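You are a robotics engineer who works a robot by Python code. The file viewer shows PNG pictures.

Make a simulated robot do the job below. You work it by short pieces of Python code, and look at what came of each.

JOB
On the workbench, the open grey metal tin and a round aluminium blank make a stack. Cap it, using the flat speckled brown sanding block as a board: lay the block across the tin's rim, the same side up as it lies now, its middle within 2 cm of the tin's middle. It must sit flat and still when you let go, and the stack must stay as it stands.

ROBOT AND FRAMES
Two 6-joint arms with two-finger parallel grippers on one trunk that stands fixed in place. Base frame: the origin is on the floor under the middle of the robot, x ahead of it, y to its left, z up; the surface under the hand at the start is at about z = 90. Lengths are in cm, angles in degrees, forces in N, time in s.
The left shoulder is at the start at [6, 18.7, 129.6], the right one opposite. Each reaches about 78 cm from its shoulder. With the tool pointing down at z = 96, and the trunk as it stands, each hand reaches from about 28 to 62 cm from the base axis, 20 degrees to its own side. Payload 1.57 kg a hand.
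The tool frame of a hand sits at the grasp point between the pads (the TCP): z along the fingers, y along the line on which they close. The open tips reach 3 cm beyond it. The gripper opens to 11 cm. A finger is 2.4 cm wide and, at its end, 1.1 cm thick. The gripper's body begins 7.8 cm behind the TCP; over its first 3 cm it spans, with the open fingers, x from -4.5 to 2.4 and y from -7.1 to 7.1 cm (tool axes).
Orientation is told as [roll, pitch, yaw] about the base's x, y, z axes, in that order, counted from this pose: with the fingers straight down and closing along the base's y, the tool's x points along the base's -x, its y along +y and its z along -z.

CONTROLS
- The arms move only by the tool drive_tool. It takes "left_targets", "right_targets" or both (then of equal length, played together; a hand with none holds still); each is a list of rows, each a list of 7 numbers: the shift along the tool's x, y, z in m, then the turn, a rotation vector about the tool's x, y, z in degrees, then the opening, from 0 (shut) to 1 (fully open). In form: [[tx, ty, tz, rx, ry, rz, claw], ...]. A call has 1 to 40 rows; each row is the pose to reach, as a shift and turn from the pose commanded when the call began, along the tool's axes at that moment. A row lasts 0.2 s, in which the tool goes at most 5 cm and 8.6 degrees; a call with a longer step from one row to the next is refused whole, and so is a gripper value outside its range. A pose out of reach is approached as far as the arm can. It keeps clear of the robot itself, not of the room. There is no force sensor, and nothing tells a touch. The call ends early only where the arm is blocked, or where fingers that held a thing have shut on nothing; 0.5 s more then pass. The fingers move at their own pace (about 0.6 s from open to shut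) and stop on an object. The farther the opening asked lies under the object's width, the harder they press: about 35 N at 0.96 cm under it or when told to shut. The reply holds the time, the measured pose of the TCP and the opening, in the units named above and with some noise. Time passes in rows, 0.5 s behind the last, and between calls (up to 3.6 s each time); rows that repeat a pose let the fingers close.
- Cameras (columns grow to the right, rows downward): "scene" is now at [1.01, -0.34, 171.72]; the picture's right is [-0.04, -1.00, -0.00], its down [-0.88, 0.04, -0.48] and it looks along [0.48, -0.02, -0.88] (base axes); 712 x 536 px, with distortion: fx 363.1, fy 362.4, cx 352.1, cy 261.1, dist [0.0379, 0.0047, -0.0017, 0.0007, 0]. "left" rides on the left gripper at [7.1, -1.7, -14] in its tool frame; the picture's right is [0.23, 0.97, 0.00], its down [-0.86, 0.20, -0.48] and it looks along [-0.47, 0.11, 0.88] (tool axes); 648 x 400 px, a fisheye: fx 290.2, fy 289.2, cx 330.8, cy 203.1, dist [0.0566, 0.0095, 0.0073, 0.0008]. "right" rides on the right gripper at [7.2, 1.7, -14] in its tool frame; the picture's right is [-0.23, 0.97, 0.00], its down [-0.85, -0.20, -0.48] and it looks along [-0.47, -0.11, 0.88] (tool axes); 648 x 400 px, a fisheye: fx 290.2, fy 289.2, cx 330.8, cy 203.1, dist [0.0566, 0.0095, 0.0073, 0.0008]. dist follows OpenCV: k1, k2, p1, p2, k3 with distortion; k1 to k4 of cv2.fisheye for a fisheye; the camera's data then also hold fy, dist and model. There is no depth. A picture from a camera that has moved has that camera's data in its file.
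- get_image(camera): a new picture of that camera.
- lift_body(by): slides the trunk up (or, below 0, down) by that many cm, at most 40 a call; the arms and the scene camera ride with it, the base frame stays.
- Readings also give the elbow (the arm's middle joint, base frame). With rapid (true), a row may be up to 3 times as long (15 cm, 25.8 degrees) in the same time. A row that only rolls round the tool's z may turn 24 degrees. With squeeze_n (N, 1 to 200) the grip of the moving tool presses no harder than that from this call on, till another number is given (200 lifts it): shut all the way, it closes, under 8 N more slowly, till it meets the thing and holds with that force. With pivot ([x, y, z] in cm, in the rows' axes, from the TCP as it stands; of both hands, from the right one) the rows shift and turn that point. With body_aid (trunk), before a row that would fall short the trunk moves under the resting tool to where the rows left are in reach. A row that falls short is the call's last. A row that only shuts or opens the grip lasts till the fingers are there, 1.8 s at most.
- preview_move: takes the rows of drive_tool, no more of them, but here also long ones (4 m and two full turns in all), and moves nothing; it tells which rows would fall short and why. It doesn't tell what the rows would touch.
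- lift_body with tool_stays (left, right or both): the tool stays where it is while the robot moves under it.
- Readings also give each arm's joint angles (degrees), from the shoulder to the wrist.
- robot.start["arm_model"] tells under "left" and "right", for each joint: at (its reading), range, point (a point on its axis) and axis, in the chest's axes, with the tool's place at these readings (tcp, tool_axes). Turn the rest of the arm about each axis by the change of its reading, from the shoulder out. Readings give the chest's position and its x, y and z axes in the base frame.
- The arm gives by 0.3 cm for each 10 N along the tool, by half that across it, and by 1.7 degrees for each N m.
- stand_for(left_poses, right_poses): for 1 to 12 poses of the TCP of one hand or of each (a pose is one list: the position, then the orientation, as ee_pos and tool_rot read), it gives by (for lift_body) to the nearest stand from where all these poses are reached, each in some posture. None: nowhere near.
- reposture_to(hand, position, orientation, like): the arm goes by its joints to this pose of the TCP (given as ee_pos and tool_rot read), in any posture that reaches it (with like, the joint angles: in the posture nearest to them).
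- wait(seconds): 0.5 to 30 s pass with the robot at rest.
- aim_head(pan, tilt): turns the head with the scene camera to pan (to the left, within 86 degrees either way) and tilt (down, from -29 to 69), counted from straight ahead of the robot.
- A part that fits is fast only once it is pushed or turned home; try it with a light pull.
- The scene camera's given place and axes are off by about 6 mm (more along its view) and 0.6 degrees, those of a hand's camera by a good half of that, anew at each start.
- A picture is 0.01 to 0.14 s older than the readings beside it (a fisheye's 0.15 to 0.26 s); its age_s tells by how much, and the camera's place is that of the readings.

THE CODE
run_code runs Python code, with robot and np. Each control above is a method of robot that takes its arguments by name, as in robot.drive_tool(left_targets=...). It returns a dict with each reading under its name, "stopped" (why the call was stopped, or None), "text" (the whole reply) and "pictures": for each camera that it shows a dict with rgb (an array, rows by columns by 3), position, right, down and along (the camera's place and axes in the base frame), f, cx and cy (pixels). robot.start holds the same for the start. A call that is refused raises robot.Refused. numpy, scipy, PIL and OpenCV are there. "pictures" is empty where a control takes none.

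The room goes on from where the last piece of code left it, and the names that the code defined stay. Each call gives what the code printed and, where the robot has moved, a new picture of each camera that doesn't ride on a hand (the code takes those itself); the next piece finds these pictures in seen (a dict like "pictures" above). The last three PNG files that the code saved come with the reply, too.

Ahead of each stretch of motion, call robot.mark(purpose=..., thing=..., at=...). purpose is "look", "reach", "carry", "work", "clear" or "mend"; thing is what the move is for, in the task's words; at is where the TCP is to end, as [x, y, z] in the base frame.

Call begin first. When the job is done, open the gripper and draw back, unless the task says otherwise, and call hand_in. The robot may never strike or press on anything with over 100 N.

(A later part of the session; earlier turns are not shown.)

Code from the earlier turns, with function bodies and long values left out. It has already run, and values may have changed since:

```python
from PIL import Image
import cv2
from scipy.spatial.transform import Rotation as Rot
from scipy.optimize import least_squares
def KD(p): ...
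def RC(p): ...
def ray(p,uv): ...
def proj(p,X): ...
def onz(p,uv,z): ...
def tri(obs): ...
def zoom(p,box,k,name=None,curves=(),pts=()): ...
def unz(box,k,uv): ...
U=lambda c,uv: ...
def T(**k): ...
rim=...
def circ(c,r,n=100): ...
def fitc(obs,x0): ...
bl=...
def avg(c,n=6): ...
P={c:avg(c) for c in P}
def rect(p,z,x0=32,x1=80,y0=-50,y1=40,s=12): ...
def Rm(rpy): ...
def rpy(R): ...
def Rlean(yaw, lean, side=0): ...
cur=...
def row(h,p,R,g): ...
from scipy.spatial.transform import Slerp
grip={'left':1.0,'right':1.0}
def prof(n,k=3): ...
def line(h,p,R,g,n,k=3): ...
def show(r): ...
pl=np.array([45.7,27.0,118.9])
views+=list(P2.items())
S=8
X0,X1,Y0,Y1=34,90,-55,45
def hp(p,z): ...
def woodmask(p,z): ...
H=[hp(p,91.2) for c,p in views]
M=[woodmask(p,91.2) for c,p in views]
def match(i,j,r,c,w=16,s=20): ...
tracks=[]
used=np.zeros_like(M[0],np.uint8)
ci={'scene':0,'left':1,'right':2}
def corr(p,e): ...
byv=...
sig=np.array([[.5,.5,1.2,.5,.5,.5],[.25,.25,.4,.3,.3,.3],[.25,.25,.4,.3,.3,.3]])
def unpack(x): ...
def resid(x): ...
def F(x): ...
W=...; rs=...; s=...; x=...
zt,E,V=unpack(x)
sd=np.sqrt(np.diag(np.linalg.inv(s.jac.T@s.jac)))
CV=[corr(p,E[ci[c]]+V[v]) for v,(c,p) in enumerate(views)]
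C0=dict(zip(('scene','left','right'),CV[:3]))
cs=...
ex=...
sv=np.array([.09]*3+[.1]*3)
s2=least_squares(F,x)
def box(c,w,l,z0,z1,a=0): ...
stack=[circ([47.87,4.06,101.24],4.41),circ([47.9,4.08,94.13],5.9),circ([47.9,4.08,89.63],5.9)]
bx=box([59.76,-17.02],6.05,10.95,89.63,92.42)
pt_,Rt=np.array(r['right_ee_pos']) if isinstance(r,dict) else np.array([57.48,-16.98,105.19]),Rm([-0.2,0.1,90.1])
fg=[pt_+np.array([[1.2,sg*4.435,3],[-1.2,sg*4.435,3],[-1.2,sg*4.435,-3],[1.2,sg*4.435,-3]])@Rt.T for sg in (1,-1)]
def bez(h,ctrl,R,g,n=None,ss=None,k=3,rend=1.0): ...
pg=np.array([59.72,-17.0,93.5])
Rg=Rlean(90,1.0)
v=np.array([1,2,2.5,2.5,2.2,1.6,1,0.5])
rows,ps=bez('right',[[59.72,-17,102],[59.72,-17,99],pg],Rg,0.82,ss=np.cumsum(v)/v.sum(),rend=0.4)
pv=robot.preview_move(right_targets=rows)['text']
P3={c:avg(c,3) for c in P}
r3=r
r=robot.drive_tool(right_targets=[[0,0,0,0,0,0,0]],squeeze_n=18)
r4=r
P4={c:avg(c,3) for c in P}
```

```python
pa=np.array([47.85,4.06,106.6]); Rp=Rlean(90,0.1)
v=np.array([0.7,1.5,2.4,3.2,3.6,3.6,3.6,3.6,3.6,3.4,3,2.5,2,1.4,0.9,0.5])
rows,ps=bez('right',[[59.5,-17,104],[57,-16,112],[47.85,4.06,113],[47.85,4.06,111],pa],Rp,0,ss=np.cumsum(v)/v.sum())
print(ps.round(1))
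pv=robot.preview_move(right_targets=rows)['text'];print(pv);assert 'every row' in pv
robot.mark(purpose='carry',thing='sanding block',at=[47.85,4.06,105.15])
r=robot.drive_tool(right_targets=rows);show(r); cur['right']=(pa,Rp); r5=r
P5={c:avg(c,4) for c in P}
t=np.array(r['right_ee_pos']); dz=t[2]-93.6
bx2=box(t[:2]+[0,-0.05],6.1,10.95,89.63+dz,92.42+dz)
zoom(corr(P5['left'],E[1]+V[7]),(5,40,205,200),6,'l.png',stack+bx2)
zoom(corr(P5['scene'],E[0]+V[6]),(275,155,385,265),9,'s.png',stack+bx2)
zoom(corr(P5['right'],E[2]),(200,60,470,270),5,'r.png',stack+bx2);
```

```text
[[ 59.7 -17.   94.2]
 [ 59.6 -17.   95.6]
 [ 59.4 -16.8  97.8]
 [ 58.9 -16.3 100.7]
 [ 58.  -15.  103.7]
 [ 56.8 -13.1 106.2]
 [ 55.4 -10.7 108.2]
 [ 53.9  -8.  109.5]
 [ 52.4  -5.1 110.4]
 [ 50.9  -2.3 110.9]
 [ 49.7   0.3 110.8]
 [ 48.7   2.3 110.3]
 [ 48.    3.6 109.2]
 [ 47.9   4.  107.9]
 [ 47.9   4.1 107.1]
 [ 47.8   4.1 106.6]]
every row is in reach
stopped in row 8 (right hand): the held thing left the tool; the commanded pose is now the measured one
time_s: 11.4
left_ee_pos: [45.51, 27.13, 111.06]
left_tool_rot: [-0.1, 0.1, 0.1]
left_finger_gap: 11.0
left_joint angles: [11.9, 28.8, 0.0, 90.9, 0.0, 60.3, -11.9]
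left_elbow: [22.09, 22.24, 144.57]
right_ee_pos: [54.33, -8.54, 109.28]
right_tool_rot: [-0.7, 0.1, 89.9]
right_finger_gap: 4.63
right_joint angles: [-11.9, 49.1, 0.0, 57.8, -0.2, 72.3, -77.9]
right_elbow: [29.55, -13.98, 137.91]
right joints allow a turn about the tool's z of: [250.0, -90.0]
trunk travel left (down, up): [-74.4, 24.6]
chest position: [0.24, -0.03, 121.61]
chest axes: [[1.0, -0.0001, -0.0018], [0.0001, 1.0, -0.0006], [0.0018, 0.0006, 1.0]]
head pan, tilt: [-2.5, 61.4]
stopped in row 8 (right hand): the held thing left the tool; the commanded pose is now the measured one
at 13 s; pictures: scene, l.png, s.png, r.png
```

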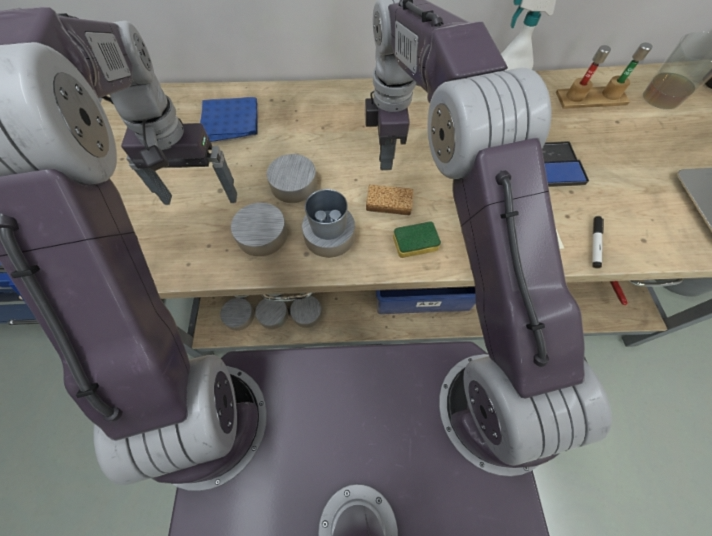

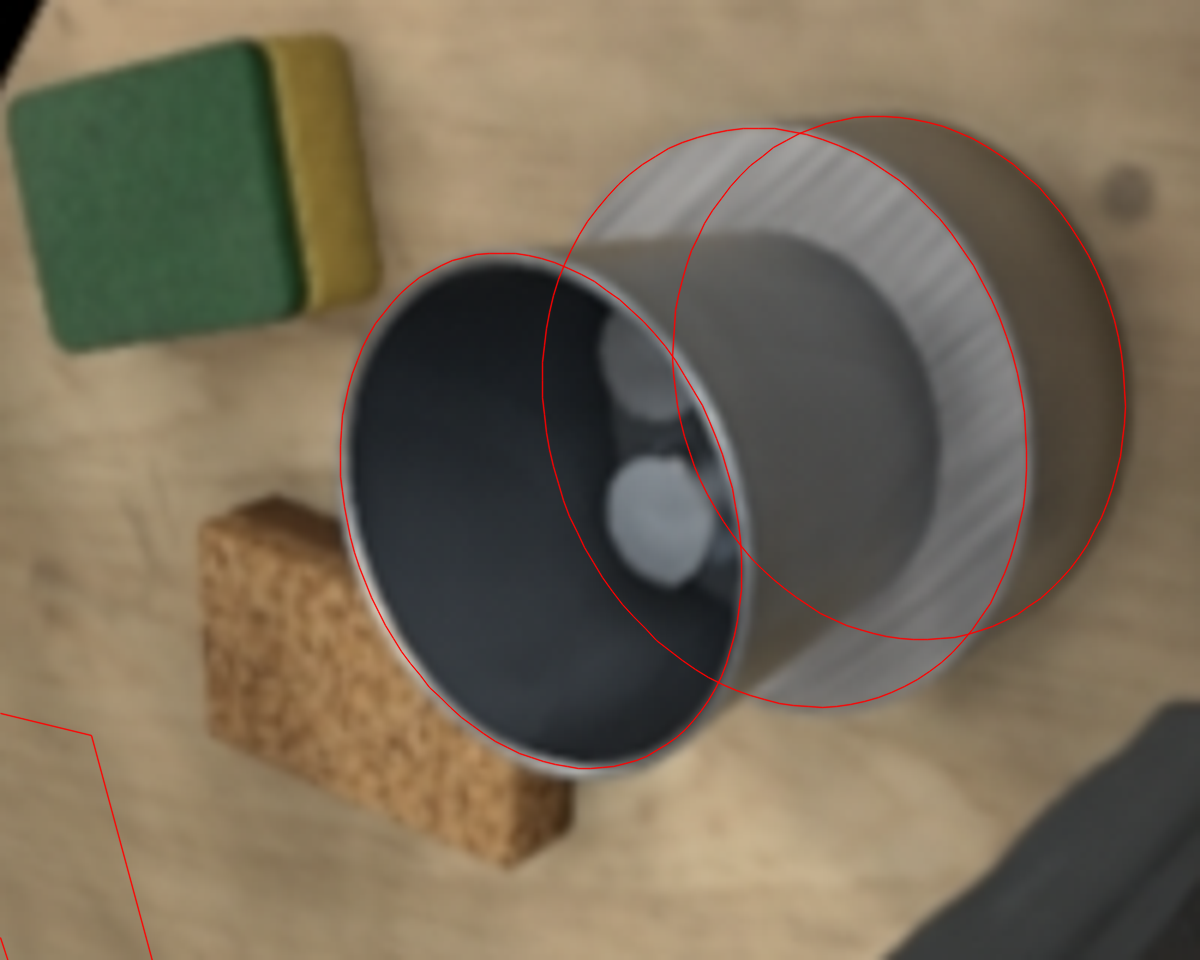

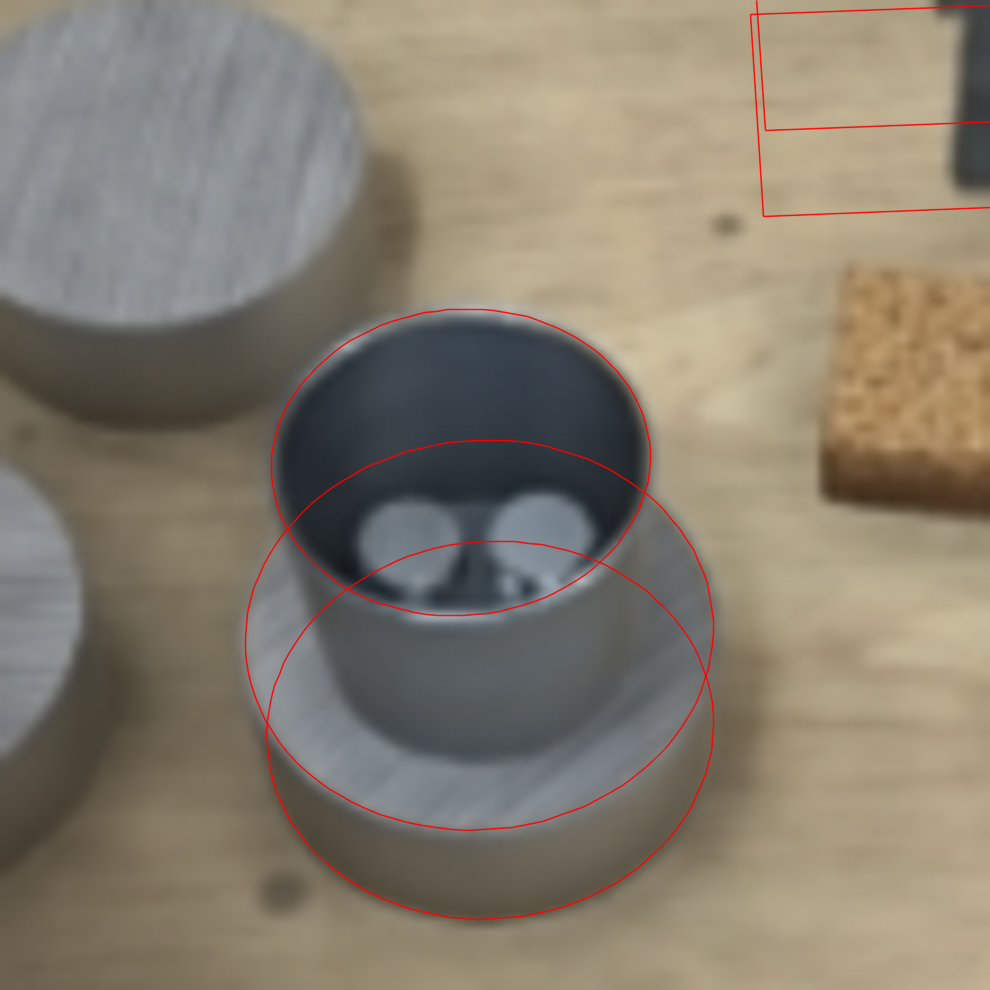

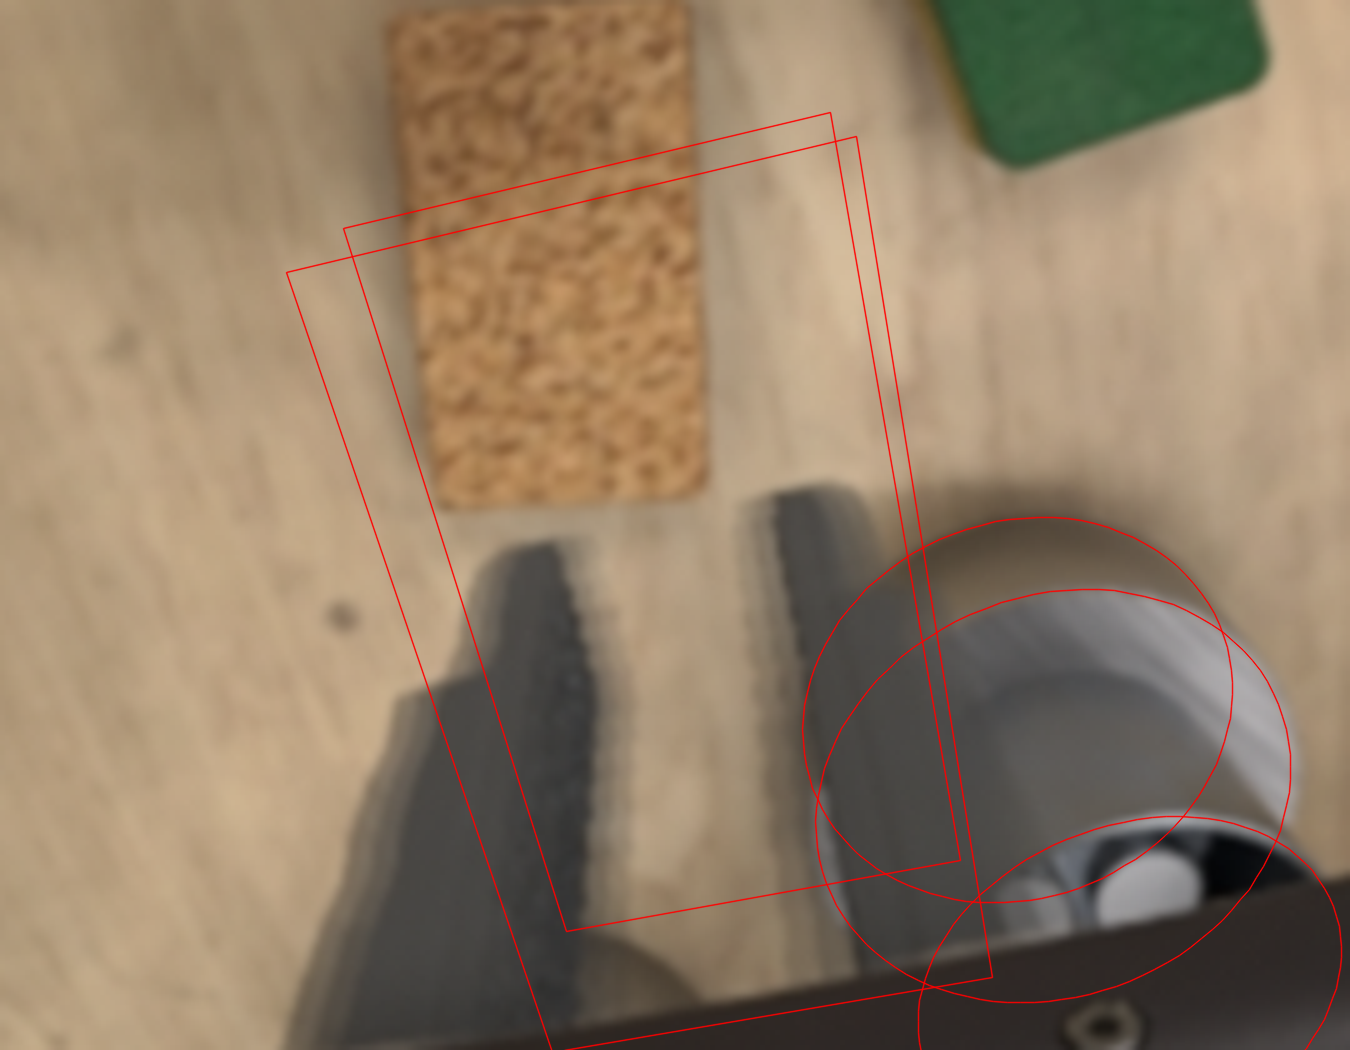

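```python
g=robot.get_image(camera='right');print(g['text'])
P6={c:avg(c,4) for c in P}
Image.fromarray(P6['right']['rgb']).resize((1296,800),Image.BICUBIC).save('r.png')
c6=corr(P6['right'],E[2])
a=rect(CV[8],92.42,53,67,-25,-9,36); b=rect(c6,92.42,49.5,63.5,-19,-3,36)
c=rect(corr(P3['right'],E[2]),92.42,53,67,-25,-9,36); d=rect(corr(P4['right'],E[2]),92.42,53,67,-25,-9,36)
Image.fromarray(np.vstack([np.hstack([a,b]),np.hstack([c,d])])).save('cmp.png')
Image.fromarray(np.hstack([zoom(P3['scene'],(380,150,450,220),9),zoom(P4['scene'],(380,150,450,220),9)])).save('s.png')
```

```text
taken
at 13 s; pictures: r.png, cmp.png, s.png
```

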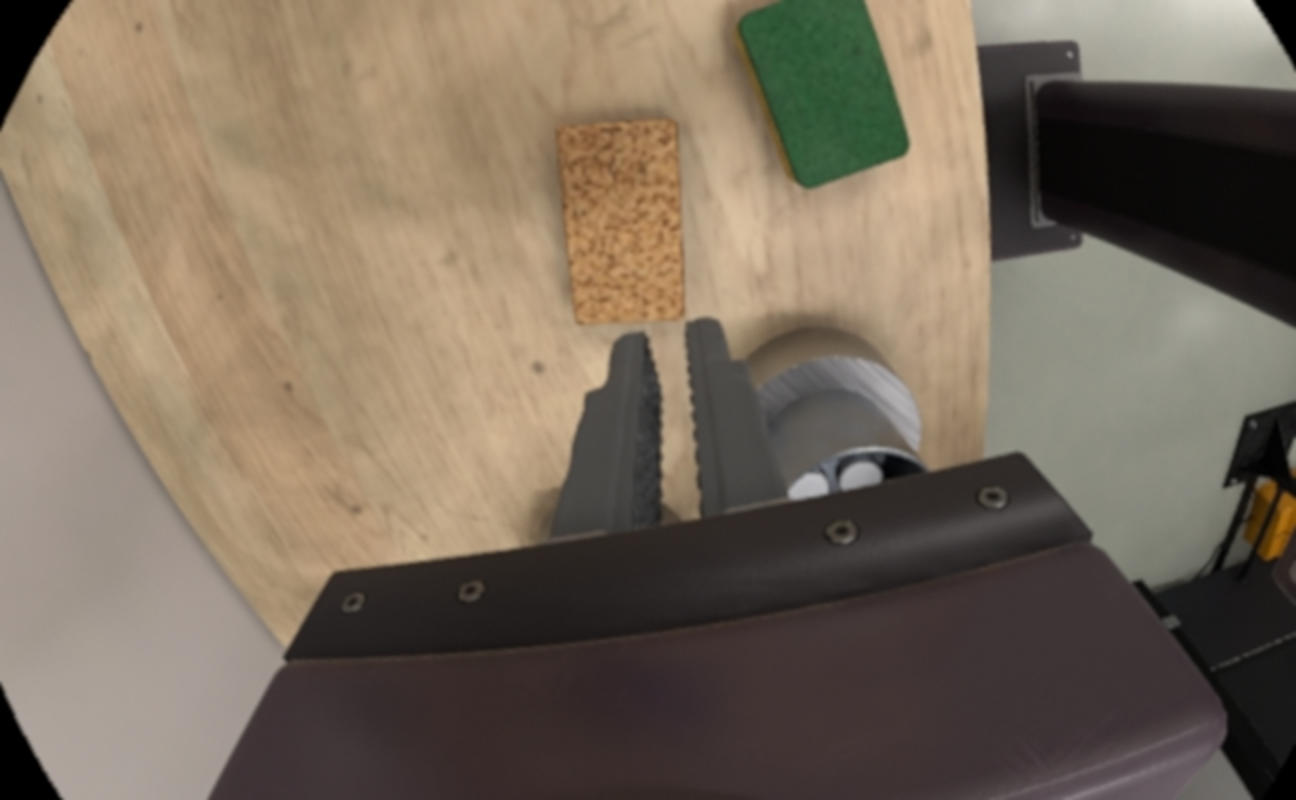

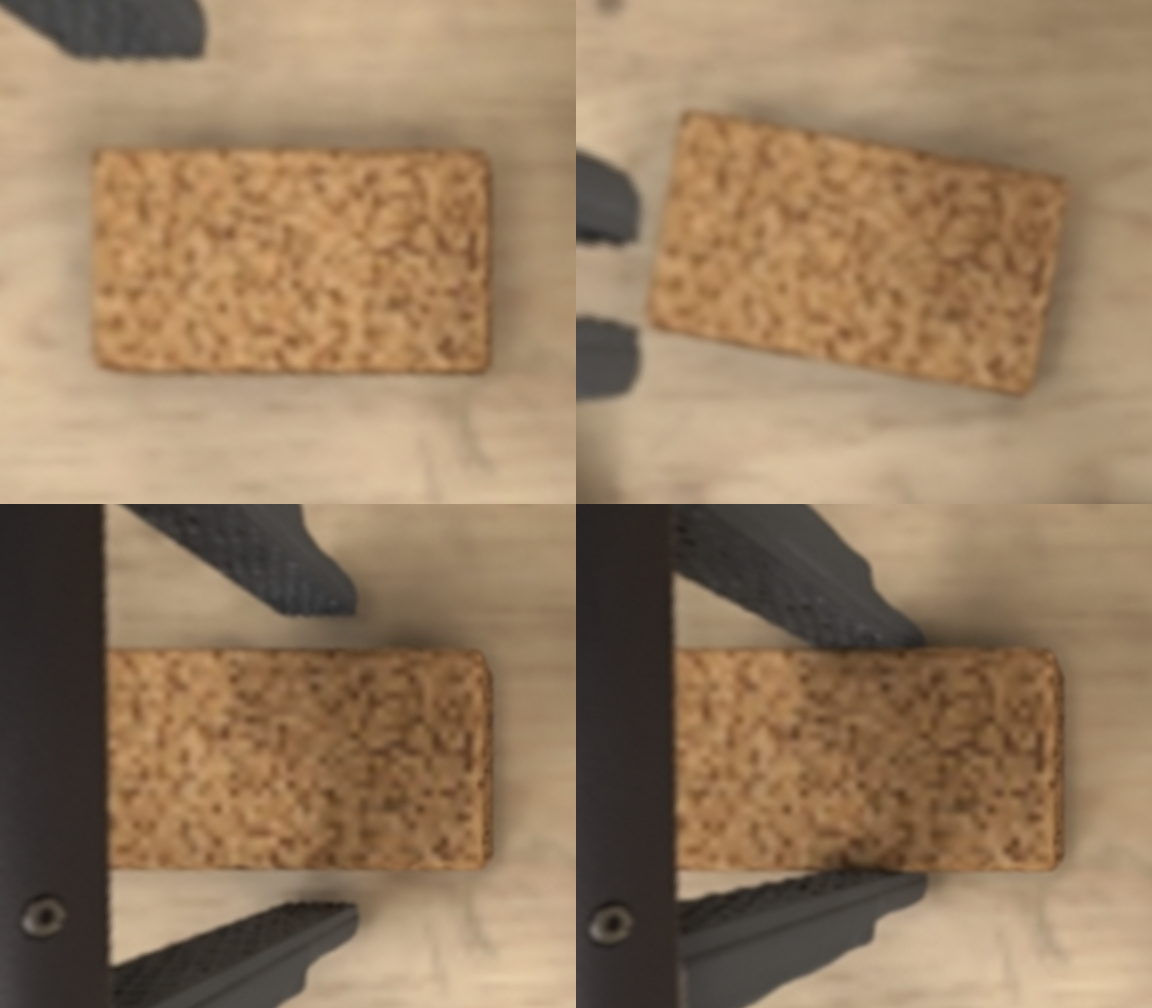

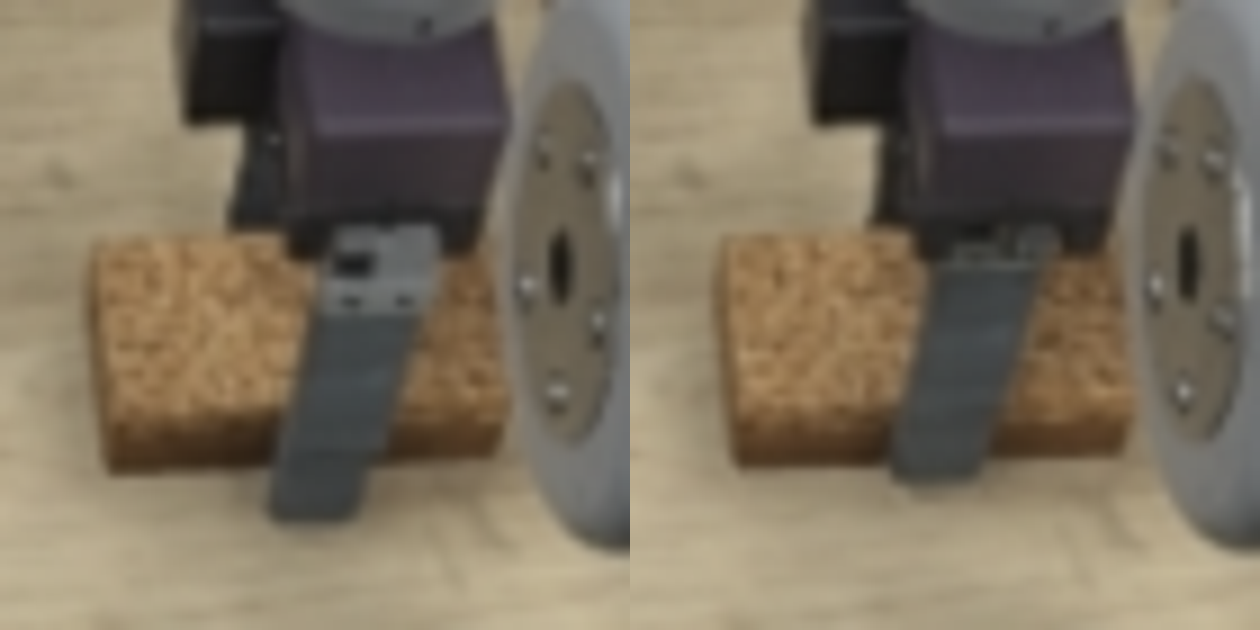

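```python
# same side up?
def nrm(im):
    g=cv2.cvtColor(im,cv2.COLOR_RGB2GRAY).astype(np.float32); return cv2.GaussianBlur(g,(0,0),2)-cv2.GaussianBlur(g,(0,0),12)
ta=nrm(a)[171:351,113:473]   # centre of block at (293,261)
def find(tpl,im,angs):
    best=(-1,)
    h,w=im.shape
    for an in angs:
        Mx=cv2.getRotationMatrix2D((w/2,h/2),an,1); m=cv2.matchTemplate(cv2.warpAffine(im,Mx,(w,h)),tpl,cv2.TM_CCOEFF_NORMED)
        _,vv,_,l=cv2.minMaxLoc(m)
        if vv>best[0]: best=(vv,an,cv2.invertAffineTransform(Mx)@[l[0]+tpl.shape[1]/2,l[1]+tpl.shape[0]/2,1])
    return best
for nm,tp in (('same',ta),('flipud',ta[::-1]),('fliplr',ta[:,::-1]),('rot180',ta[::-1,::-1])):
    vv,an,l=find(np.ascontiguousarray(tp),nrm(b),np.arange(5,15,0.25)); print(nm,round(vv,2),an,63.5-l[1]/36,-3-l[0]/36)
# extend the fit with the close views
views=views[:9]+[('right',P3['right']),('right',P6['right'])]; NV=len(views)
H=H[:9]+[hp(p,91.2) for c_,p in views[9:]]
HZ=[hp(corr(p,E[ci[c_]]),89.65) for c_,p in views]; MZ=[woodmask(corr(p,E[ci[c_]]),89.65) for c_,p in views]
H=HZ;tracks=[];used=np.zeros_like(MZ[0],np.uint8)
for ref in (9,10,2,1,5,4):
    mk=(MZ[ref]&(used==0)).astype(np.uint8); mk[:37]=0;mk[-37:]=0;mk[:,:37]=0;mk[:,-37:]=0
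    q=cv2.goodFeaturesToTrack(H[ref],120,0.003,20,mask=mk,blockSize=13)
    for c_,r_ in q.reshape(-1,2).astype(int):
        o=[(ref,(r_,c_))]
        for j in range(NV):
            if j!=ref and MZ[j][r_,c_]:
                m=match(ref,j,r_,c_,s=6)
                if m: o.append((j,m))
        if len(o)>=3:
            tracks.append((None,[(j,proj(corr(views[j][1],E[ci[views[j][0]]]),[X1-a_/S,Y1-b_/S,89.65])[0]) for j,(a_,b_) in o])); cv2.circle(used,(int(c_),int(r_)),20,1,-1)
byv=[([k for k,t in enumerate(tracks) for j,_ in t[1] if j==v],np.array([uv for t in tracks for j,uv in t[1] if j==v])) for v in range(NV)]
print([len(b_[0]) for b_ in byv]); W=[np.ones(len(b_[0])) for b_ in byv]; sv=np.array([.06]*3+[.08]*3)
def unpack(x): return x[0],x[1:19].reshape(3,6),x[19:].reshape(-1,6)
def resid(x):
    z,E,V=unpack(x); pts=[];acc=np.zeros((len(tracks),2));n=np.zeros(len(tracks));ws=[]
    for v,(c,p) in enumerate(views):
        X=onz(corr(p,E[ci[c]]+V[v]),byv[v][1],z); w=p['f']/np.linalg.norm(X-p['position'],axis=1)
        pts.append(X[:,:2]);ws.append(w); acc[byv[v][0]]+=X[:,:2]*((w*W[v])**2)[:,None];n[byv[v][0]]+=(w*W[v])**2
    acc/=n[:,None]
    return [(pts[v]-acc[byv[v][0]])*ws[v][:,None] for v in range(NV)]
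x=np.r_[x[:73],np.zeros(12)]
for it in range(3):
    s=least_squares(F,x);x=s.x; rs=resid(x); W=[1/np.sqrt(1+(np.linalg.norm(r_,axis=1)/0.5)**2) for r_ in rs]
zt,E,V=unpack(x); print('table',zt,np.sqrt(np.linalg.inv(s.jac.T@s.jac)[0,0]));print(E.round(2));print(V.round(2))
CV=[corr(p,E[ci[c_]]+V[v]) for v,(c_,p) in enumerate(views)]; C0=dict(zip(('scene','left','right'),CV[:3]))
print('rim',fitc([(C0[c_],U(c_,rim[c_])) for c_ in C0],[47,3,103,4]))
print(onz(CV[10],unz((0,0),2,[(556,127),(677,118),(686,321),(576,325)]),zt+2.8).round(2))
```

```text
same 0.99 10.25 56.432825237318966 -10.903167979739989
flipud 0.19 14.75 52.725121240434355 -10.063606086918167
fliplr 0.17 9.75 53.3302578860421 -9.271573792948075
rot180 0.21 10.0 52.50433828527307 -9.505680780220882
[113, 61, 69, 107, 101, 63, 85, 68, 49, 32, 70]
table 89.70932373916756 0.25098080635146486
[[-0.36  0.22  0.82  0.24  0.34 -0.03]
 [ 0.23  0.12  0.01 -0.07 -0.31 -0.06]
 [-0.28 -0.21 -0.08  0.01  0.03  0.33]]
[[-0.   -0.    0.    0.    0.01  0.  ]
 [ 0.   -0.    0.01  0.01  0.07 -0.  ]
 [-0.01 -0.   -0.   -0.02  0.06 -0.07]
 [-0.    0.    0.01 -0.    0.    0.  ]
 [-0.   -0.03  0.03 -0.03 -0.09 -0.08]
 [-0.03  0.07  0.07  0.08 -0.03  0.07]
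 [-0.    0.   -0.01  0.01 -0.   -0.  ]
 [ 0.01  0.04 -0.04  0.02  0.    0.08]
 [ 0.04 -0.01 -0.05  0.   -0.06 -0.02]
 [ 0.07 -0.05  0.01 -0.02 -0.05 -0.04]
 [-0.08 -0.02 -0.03 -0.04  0.08  0.09]]
rim (array([ 47.82,   4.07, 101.31,   4.41]), np.float64(0.056))
[[ 58.57 -16.77  92.51]
 [ 52.54 -15.71  92.51]
 [ 54.44  -4.88  92.51]
 [ 60.54  -6.03  92.51]]
at 13 s; pictures: none, as the robot has not moved
```

```python
s4=corr(P4['scene'],E[0]); l4=corr(P4['left'],E[1]+V[7])
print(tri([(s4,unz((380,150),9,(262,482))),(l4,unz((0,100),8,(422,342)))]))
t=np.array(r4['right_ee_pos']);Rt=Rm(r4['right_tool_rot'])
fg=[t+np.array([[1.2,sg*3.06,3],[-1.2,sg*3.06,3],[-1.2,sg*4.16,3],[1.2,sg*4.16,3]])@Rt.T for sg in (1,-1)]
print(fg[0].round(2))
bx=box([59.95,-16.95],6.1,11,89.7,92.5)
zoom(s4,(380,160,450,215),14,'s.png',fg+bx);zoom(l4,(0,125,90,200),12,'l.png',fg+bx);
```

```text
(array([ 56.21805934, -15.84515117,  89.82846678]), [array([-0. ,  0.1]), array([-0.1,  0.2])])
[[ 56.94 -18.15  90.57]
 [ 56.94 -15.75  90.57]
 [ 55.84 -15.75  90.55]
 [ 55.84 -18.15  90.55]]
at 13 s; pictures: s.png, l.png
```

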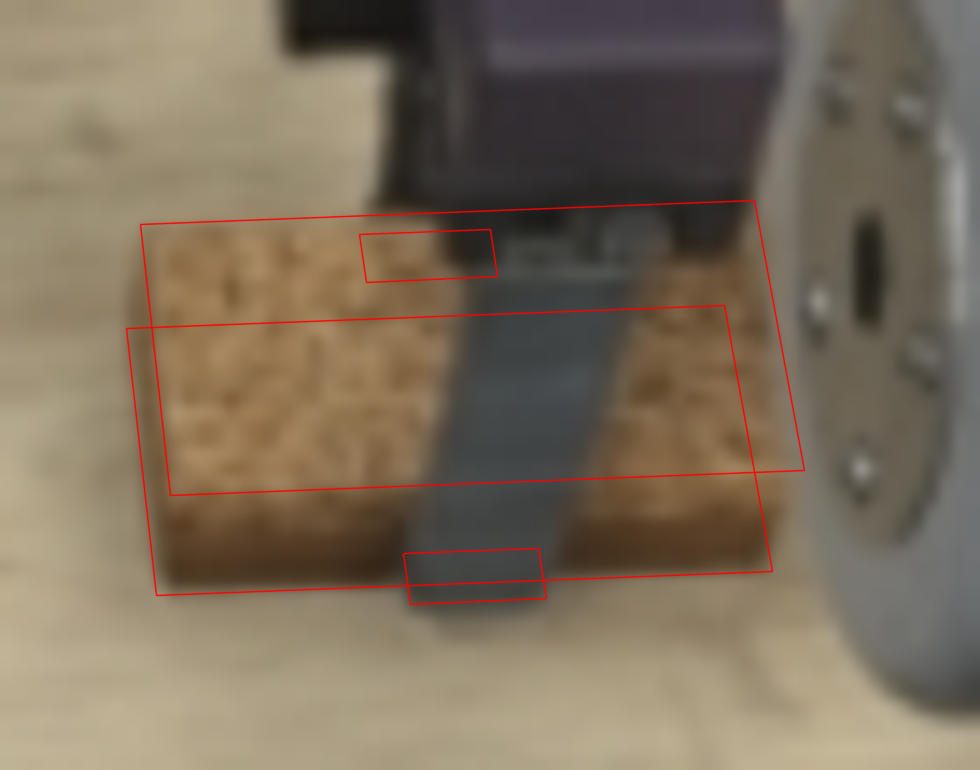

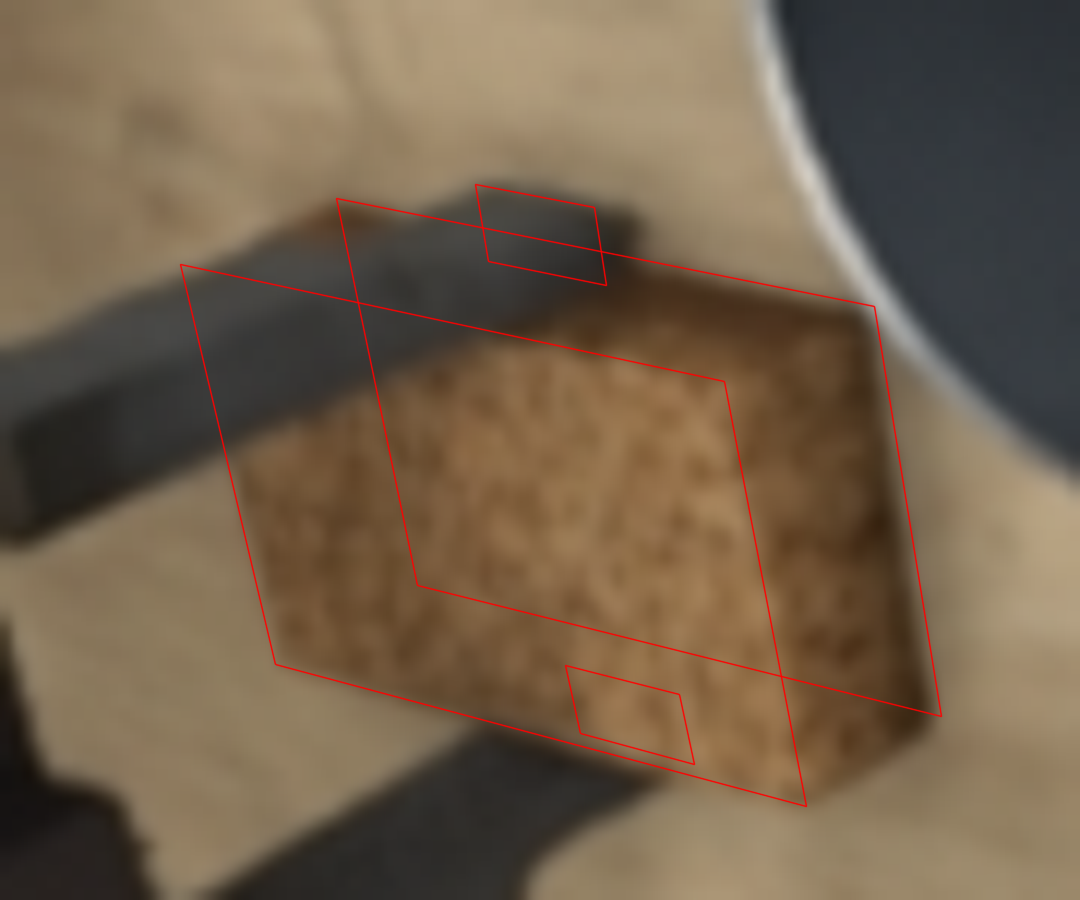

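```python
p0=P['right']; pairs=[(P3['right'],r3),(P4['right'],r4),(P['right'],robot.start)]
off=np.mean([Rm(q['right_tool_rot']).T@(p['position']-np.array(q['right_ee_pos'])) for p,q in pairs],0)
Rc=Rot.from_matrix([RC(p)@Rm(q['right_tool_rot']) for p,q in pairs]).mean().as_matrix()
def tool_from(p):
    R=Rot.from_matrix(RC(p).T@Rc).as_matrix(); return p['position']-R@off,R
tp,tR=tool_from(P6['right']);print(tp.round(2),rpy(tR).round(2))
cur['right']=(tp,tR)
pg=np.array([56.45,-10.87,93.5]); Rg=Rm([0,0,79.75])
v=np.array([0.8,1.6,2.4,2.8,2.8,2.4,1.8,1.1,0.5]);rows,ps=bez('right',[[56.45,-10.87,105],[56.45,-10.87,101],pg],Rg,0.82,ss=np.cumsum(v)/v.sum(),rend=0.55)
print(ps.round(2))
pv=robot.preview_move(right_targets=rows)['text'];print(pv);assert 'every row' in pv
robot.mark(purpose='mend',thing='sanding block',at=list(pg))
r=robot.drive_tool(right_targets=rows,squeeze_n=200);show(r); cur['right']=(pg,Rg); r7=r
P7={c:avg(c,2) for c in P}
assert r['stopped'] is None and np.linalg.norm(np.array(r['right_ee_pos'])-pg)<0.5
r=robot.drive_tool(right_targets=[[0,0,0,0,0,0,0]]);show(r); r8=r
P8={c:avg(c,3) for c in P}
Image.fromarray(P7['right']['rgb']).resize((1296,800),Image.BICUBIC).save('r1.png')
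Image.fromarray(P8['right']['rgb']).resize((1296,800),Image.BICUBIC).save('r.png')
zoom(P8['scene'],(350,160,430,230),12,'s.png');
```

```text
[ 54.28  -8.52 109.11] [-0.69  0.24 89.75]
[[ 54.6   -8.87 108.46]
 [ 55.17  -9.49 107.1 ]
 [ 55.81 -10.18 104.88]
 [ 56.22 -10.63 102.13]
 [ 56.39 -10.81  99.33]
 [ 56.44 -10.86  96.92]
 [ 56.45 -10.87  95.11]
 [ 56.45 -10.87  94.  ]
 [ 56.45 -10.87  93.5 ]]
every row is in reach
None
time_s: 15.3
left_ee_pos: [45.49, 27.11, 111.07]
left_tool_rot: [-0.1, 0.1, 0.1]
left_finger_gap: 11.0
left_joint angles: [11.9, 28.7, 0.0, 91.0, 0.0, 60.2, -11.9]
left_elbow: [22.09, 22.24, 144.57]
right_ee_pos: [56.47, -10.94, 93.52]
right_tool_rot: [0.0, 0.1, 80.3]
right_finger_gap: 9.04
right_joint angles: [-8.8, 68.8, 0.0, 53.9, 0.0, 57.1, -71.5]
right_elbow: [33.85, -14.45, 128.61]
right joints allow a turn about the tool's z of: [240.0, -100.0]
trunk travel left (down, up): [-74.4, 24.6]
chest position: [0.26, -0.05, 121.61]
chest axes: [[1.0, 0.0, -0.002], [0.0, 1.0, -0.0004], [0.002, 0.0004, 1.0]]
head pan, tilt: [-2.5, 61.4]
None
time_s: 16.7
left_ee_pos: [45.48, 27.13, 111.06]
left_tool_rot: [-0.1, 0.1, 0.1]
left_finger_gap: 11.0
left_joint angles: [11.9, 28.8, 0.0, 91.0, 0.0, 60.2, -11.9]
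left_elbow: [22.09, 22.24, 144.57]
right_ee_pos: [56.48, -10.95, 93.54]
right_tool_rot: [0.1, -0.2, 79.8]
right_finger_gap: 6.08
right_joint angles: [-8.7, 68.9, 0.0, 53.6, 0.2, 57.4, -71.2]
right_elbow: [33.42, -14.55, 128.65]
right joints allow a turn about the tool's z of: [240.0, -100.0]
trunk travel left (down, up): [-74.4, 24.6]
chest position: [0.23, -0.03, 121.61]
chest axes: [[1.0, 0.0, -0.0017], [0.0, 1.0, -0.0006], [0.0017, 0.0006, 1.0]]
head pan, tilt: [-2.5, 61.4]
at 17 s; pictures: scene, r1.png, r.png, s.png
```

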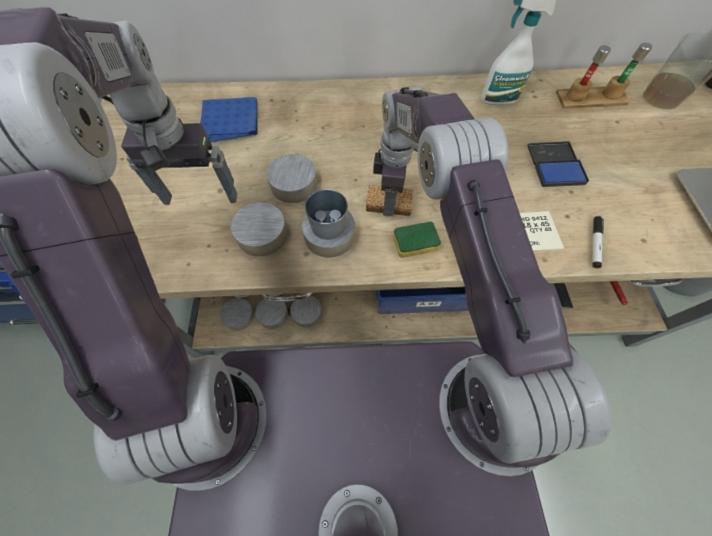

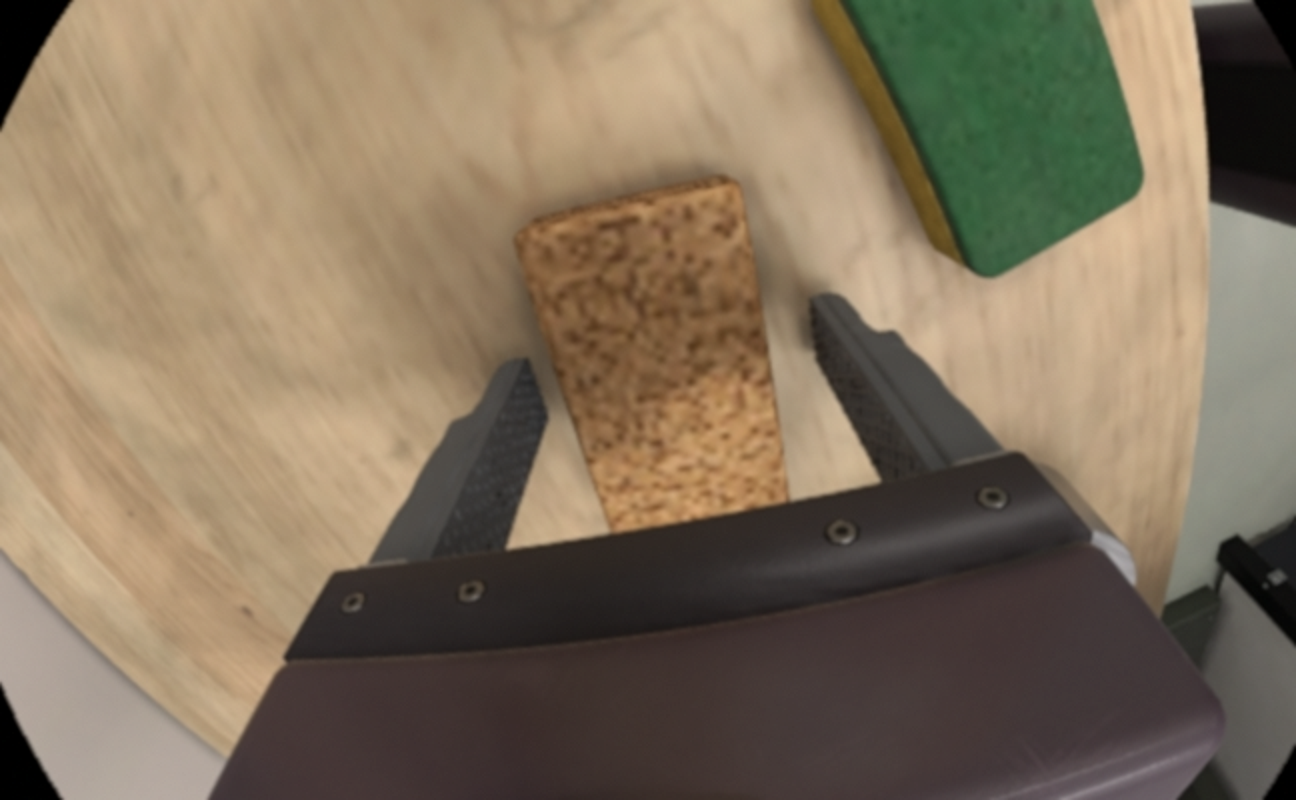

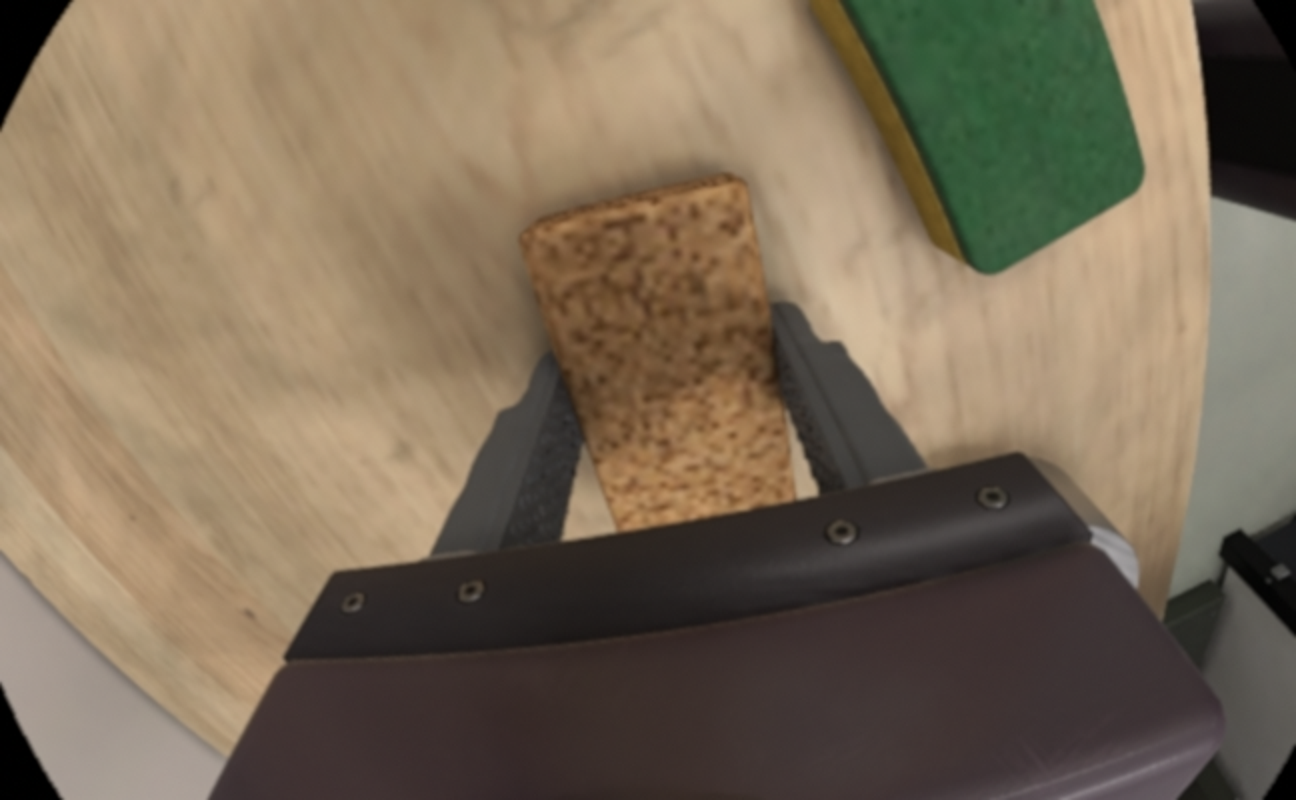

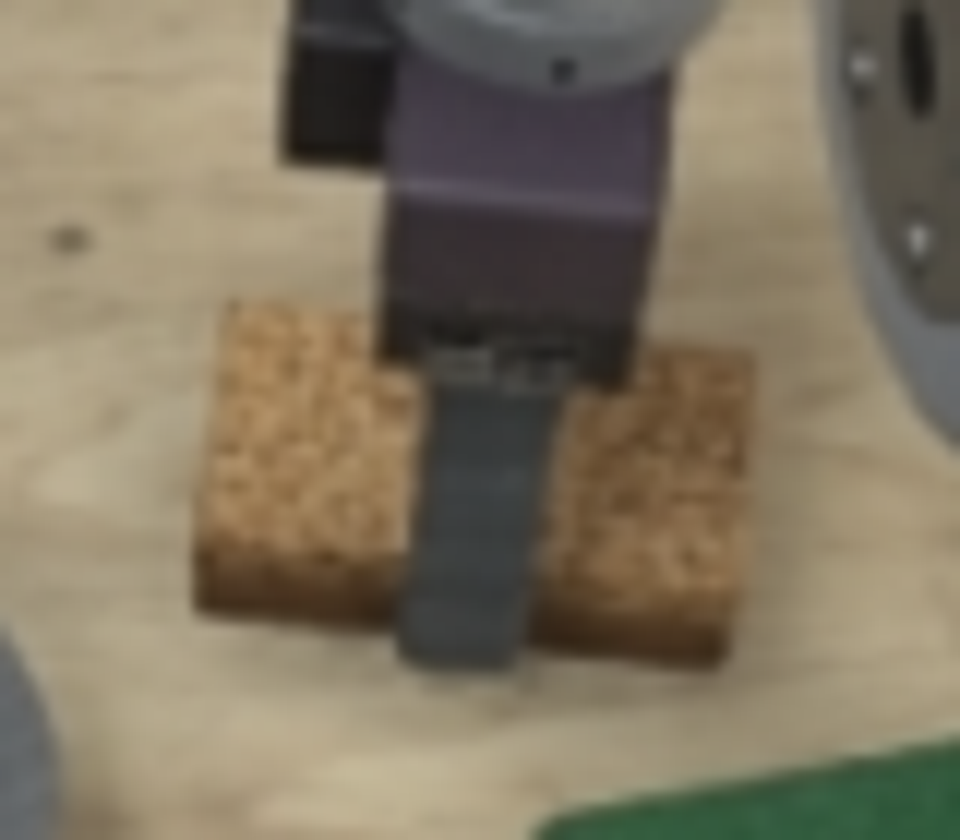

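```python
grip['right']=0
robot.mark(purpose='carry',thing='sanding block',at=[47.8,4.07,105.1])
p1=pg+[0,0,3]
r=robot.drive_tool(right_targets=line('right',p1,Rg,0,3));show(r); cur['right']=(p1,Rg); r9=r
def shift(pa_,pb_):
    out=[]
    for (x0,y0) in ((285,120),(335,108),(310,200),(350,200),(330,230)):
        ga=cv2.cvtColor(pa_['rgb'],cv2.COLOR_RGB2GRAY).astype(np.float32);gb=cv2.cvtColor(pb_['rgb'],cv2.COLOR_RGB2GRAY).astype(np.float32)
        t=cv2.resize(ga[y0:y0+22,x0:x0+28],None,fx=5,fy=5,interpolation=cv2.INTER_CUBIC);im=cv2.resize(gb[y0-10:y0+32,x0-10:x0+38],None,fx=5,fy=5,interpolation=cv2.INTER_CUBIC)
        _,vv,_,l=cv2.minMaxLoc(cv2.matchTemplate(im,t,cv2.TM_CCOEFF_NORMED)); out.append((round(vv,2),round(l[0]/5-10,1),round(l[1]/5-10,1)))
    return out
for i in range(4):
    q=avg('right',2);print(shift(P8['right'],q))
Image.fromarray(q['rgb']).resize((1296,800),Image.BICUBIC).save('r.png')
```

```text
None
time_s: 17.8
left_ee_pos: [45.52, 27.11, 111.06]
left_tool_rot: [-0.1, 0.1, 0.1]
left_finger_gap: 11.0
left_joint angles: [11.9, 28.7, 0.0, 91.0, 0.0, 60.2, -11.9]
left_elbow: [22.09, 22.24, 144.57]
right_ee_pos: [56.63, -10.98, 96.53]
right_tool_rot: [0.2, -0.3, 79.8]
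right_finger_gap: 6.08
right_joint angles: [-8.6, 65.4, 0.0, 53.8, 0.4, 60.8, -71.4]
right_elbow: [32.9, -14.58, 130.29]
right joints allow a turn about the tool's z of: [240.0, -100.0]
trunk travel left (down, up): [-74.4, 24.6]
chest position: [0.28, -0.05, 121.61]
chest axes: [[1.0, 0.0, -0.0022], [0.0, 1.0, -0.0004], [0.0022, 0.0004, 1.0]]
head pan, tilt: [-2.5, 61.4]
[(1.0, 0.0, 0.0), (1.0, 0.0, 0.0), (0.99, 0.0, 0.0), (1.0, 0.0, 0.0), (1.0, 0.0, 0.0)]
[(1.0, 0.0, 0.0), (1.0, 0.0, 0.0), (0.99, 0.0, 0.0), (1.0, 0.0, 0.0), (1.0, 0.0, 0.0)]
[(1.0, 0.0, 0.0), (1.0, 0.0, 0.0), (0.99, 0.0, 0.0), (1.0, 0.0, 0.0), (1.0, 0.0, 0.0)]
[(1.0, 0.0, 0.0), (1.0, 0.0, 0.0), (0.99, 0.0, 0.0), (1.0, 0.0, 0.0), (1.0, 0.0, 0.0)]
at 18 s; pictures: scene, r.png
```

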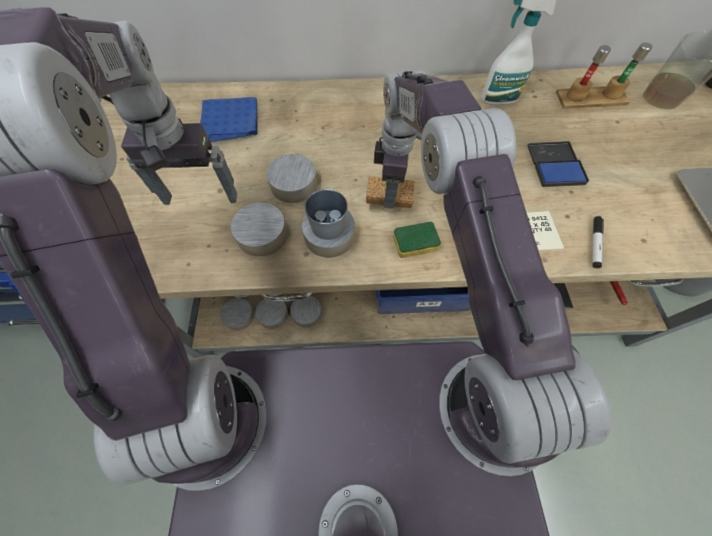

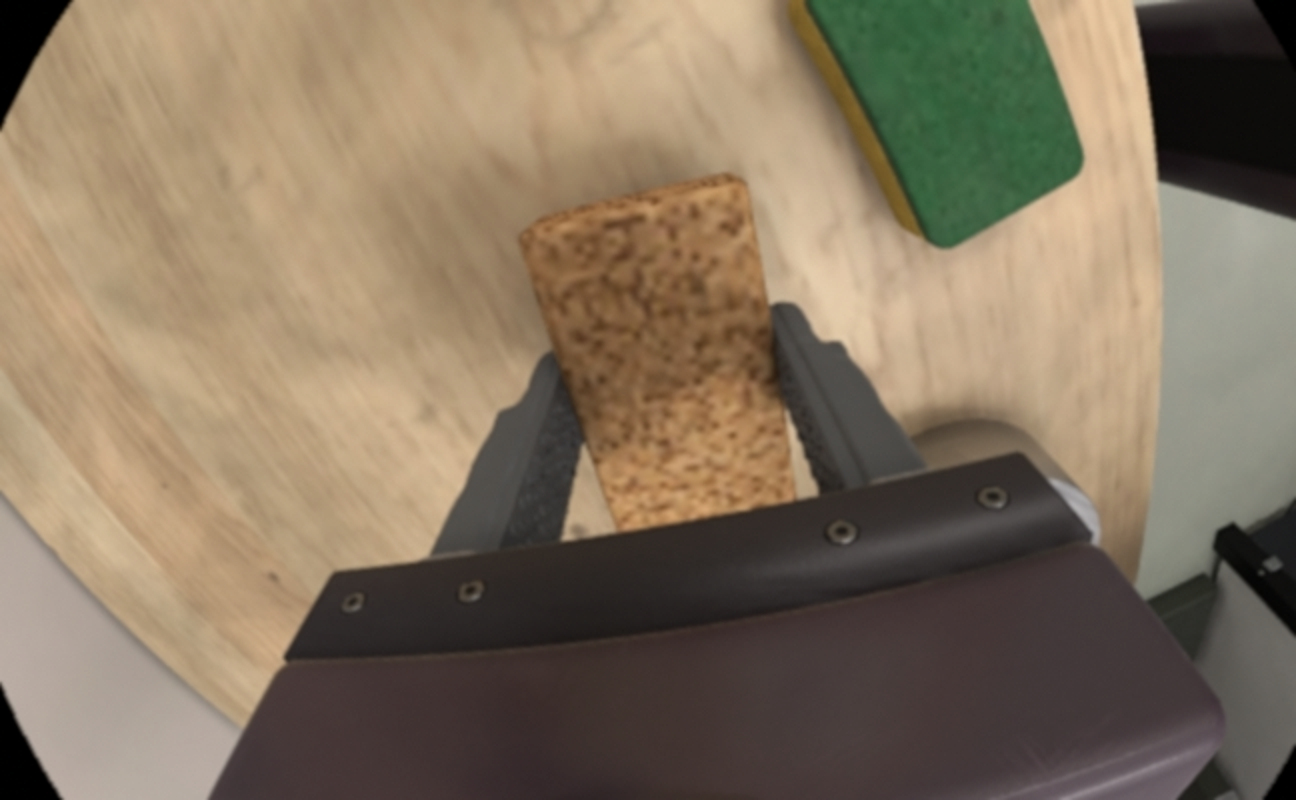

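```python
pa=np.array([47.75,4.12,106.5])
v=np.array([0.7,1.4,2.0,2.4,2.5,2.5,2.5,2.5,2.5,2.5,2.3,2,1.5,1.0,0.5])
rows,ps=bez('right',[[56.45,-10.87,107],[55.5,-9.5,111],[47.75,4.12,110.5],[47.75,4.12,109.5],pa],Rg,0,ss=np.cumsum(v)/v.sum())
for p_ in ps:
    d_=Rg.T@(np.array([47.82,4.07,p_[2]])-p_); hz=np.hypot(max(abs(d_[0])-5.5,0),max(abs(d_[1])-3.1,0))-4.5
    print(p_.round(1),'side gap',round(hz,1),'height over rim',round(p_[2]-105.1,1)); assert hz>3 or p_[2]>106.4
pv=robot.preview_move(right_targets=rows)['text'];print(pv);assert 'every row' in pv
robot.mark(purpose='carry',thing='sanding block',at=[47.8,4.07,105.1])
r=robot.drive_tool(right_targets=rows);show(r); cur['right']=(pa,Rg); r10=r
P10={c:avg(c,4) for c in P}; print(shift(P8['right'],P10['right']))
stack=[circ([47.82,4.07,101.31],4.41),circ([47.86,4.09,94.2],5.9),circ([47.86,4.09,89.7],5.9)]
t=np.array(r['right_ee_pos']); dz=t[2]-93.53
bx2=box(t[:2],6.1,10.95,89.7+dz,92.5+dz,-10.25)
zoom(corr(P10['left'],E[1]),(0,40,200,200),6,'l.png',stack+bx2)
zoom(corr(P10['scene'],E[0]),(275,155,385,265),9,'s.png',stack+bx2)
zoom(corr(P10['right'],E[2]),(200,60,470,270),5,'r.png',stack+bx2);
```

```text
[ 56.4 -10.9  97.2] side gap 6.6 height over rim -7.9
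[ 56.4 -10.8  98.5] side gap 6.6 height over rim -6.6
[ 56.4 -10.7 100.4] side gap 6.4 height over rim -4.7
[ 56.1 -10.3 102.7] side gap 6.0 height over rim -2.4
[ 55.6  -9.5 104.9] side gap 5.1 height over rim -0.2
[ 54.9  -8.2 106.8] side gap 3.6 height over rim 1.7
[ 53.9  -6.5 108.1] side gap 1.6 height over rim 3.0
[ 52.7  -4.5 109. ] side gap -0.6 height over rim 3.9
[ 51.5  -2.5 109.5] side gap -2.7 height over rim 4.4
[ 50.3  -0.4 109.6] side gap -4.3 height over rim 4.5
[ 49.2   1.5 109.5] side gap -4.5 height over rim 4.4
[ 48.3   3.1 108.9] side gap -4.5 height over rim 3.8
[ 47.8   4.  107.9] side gap -4.5 height over rim 2.8
[ 47.8   4.1 107. ] side gap -4.5 height over rim 1.9
[ 47.8   4.1 106.5] side gap -4.5 height over rim 1.4
every row is in reach
None
time_s: 21.1
left_ee_pos: [45.47, 27.03, 111.08]
left_tool_rot: [-0.1, 0.1, 0.1]
left_finger_gap: 11.0
left_joint angles: [11.9, 28.8, 0.0, 90.9, 0.0, 60.3, -11.9]
left_elbow: [22.09, 22.24, 144.57]
right_ee_pos: [47.7, 3.88, 106.68]
right_tool_rot: [0.2, -0.3, 79.8]
right_finger_gap: 6.08
right_joint angles: [-28.3, 46.7, 0.0, 68.4, 0.4, 64.7, -51.7]
right_elbow: [26.3, -8.02, 138.7]
right joints allow a turn about the tool's z of: [220.0, -120.0]
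trunk travel left (down, up): [-74.4, 24.6]
chest position: [0.13, 0.03, 121.61]
chest axes: [[1.0, 0.0, -0.0018], [0.0, 1.0, -0.0009], [0.0018, 0.0009, 1.0]]
head pan, tilt: [-2.5, 61.4]
[(0.99, 0.0, 0.0), (0.98, 0.0, 0.0), (0.97, 0.0, 0.0), (0.94, 0.2, 0.0), (0.97, 0.0, 0.0)]
at 21 s; pictures: scene, l.png, s.png, r.png
```

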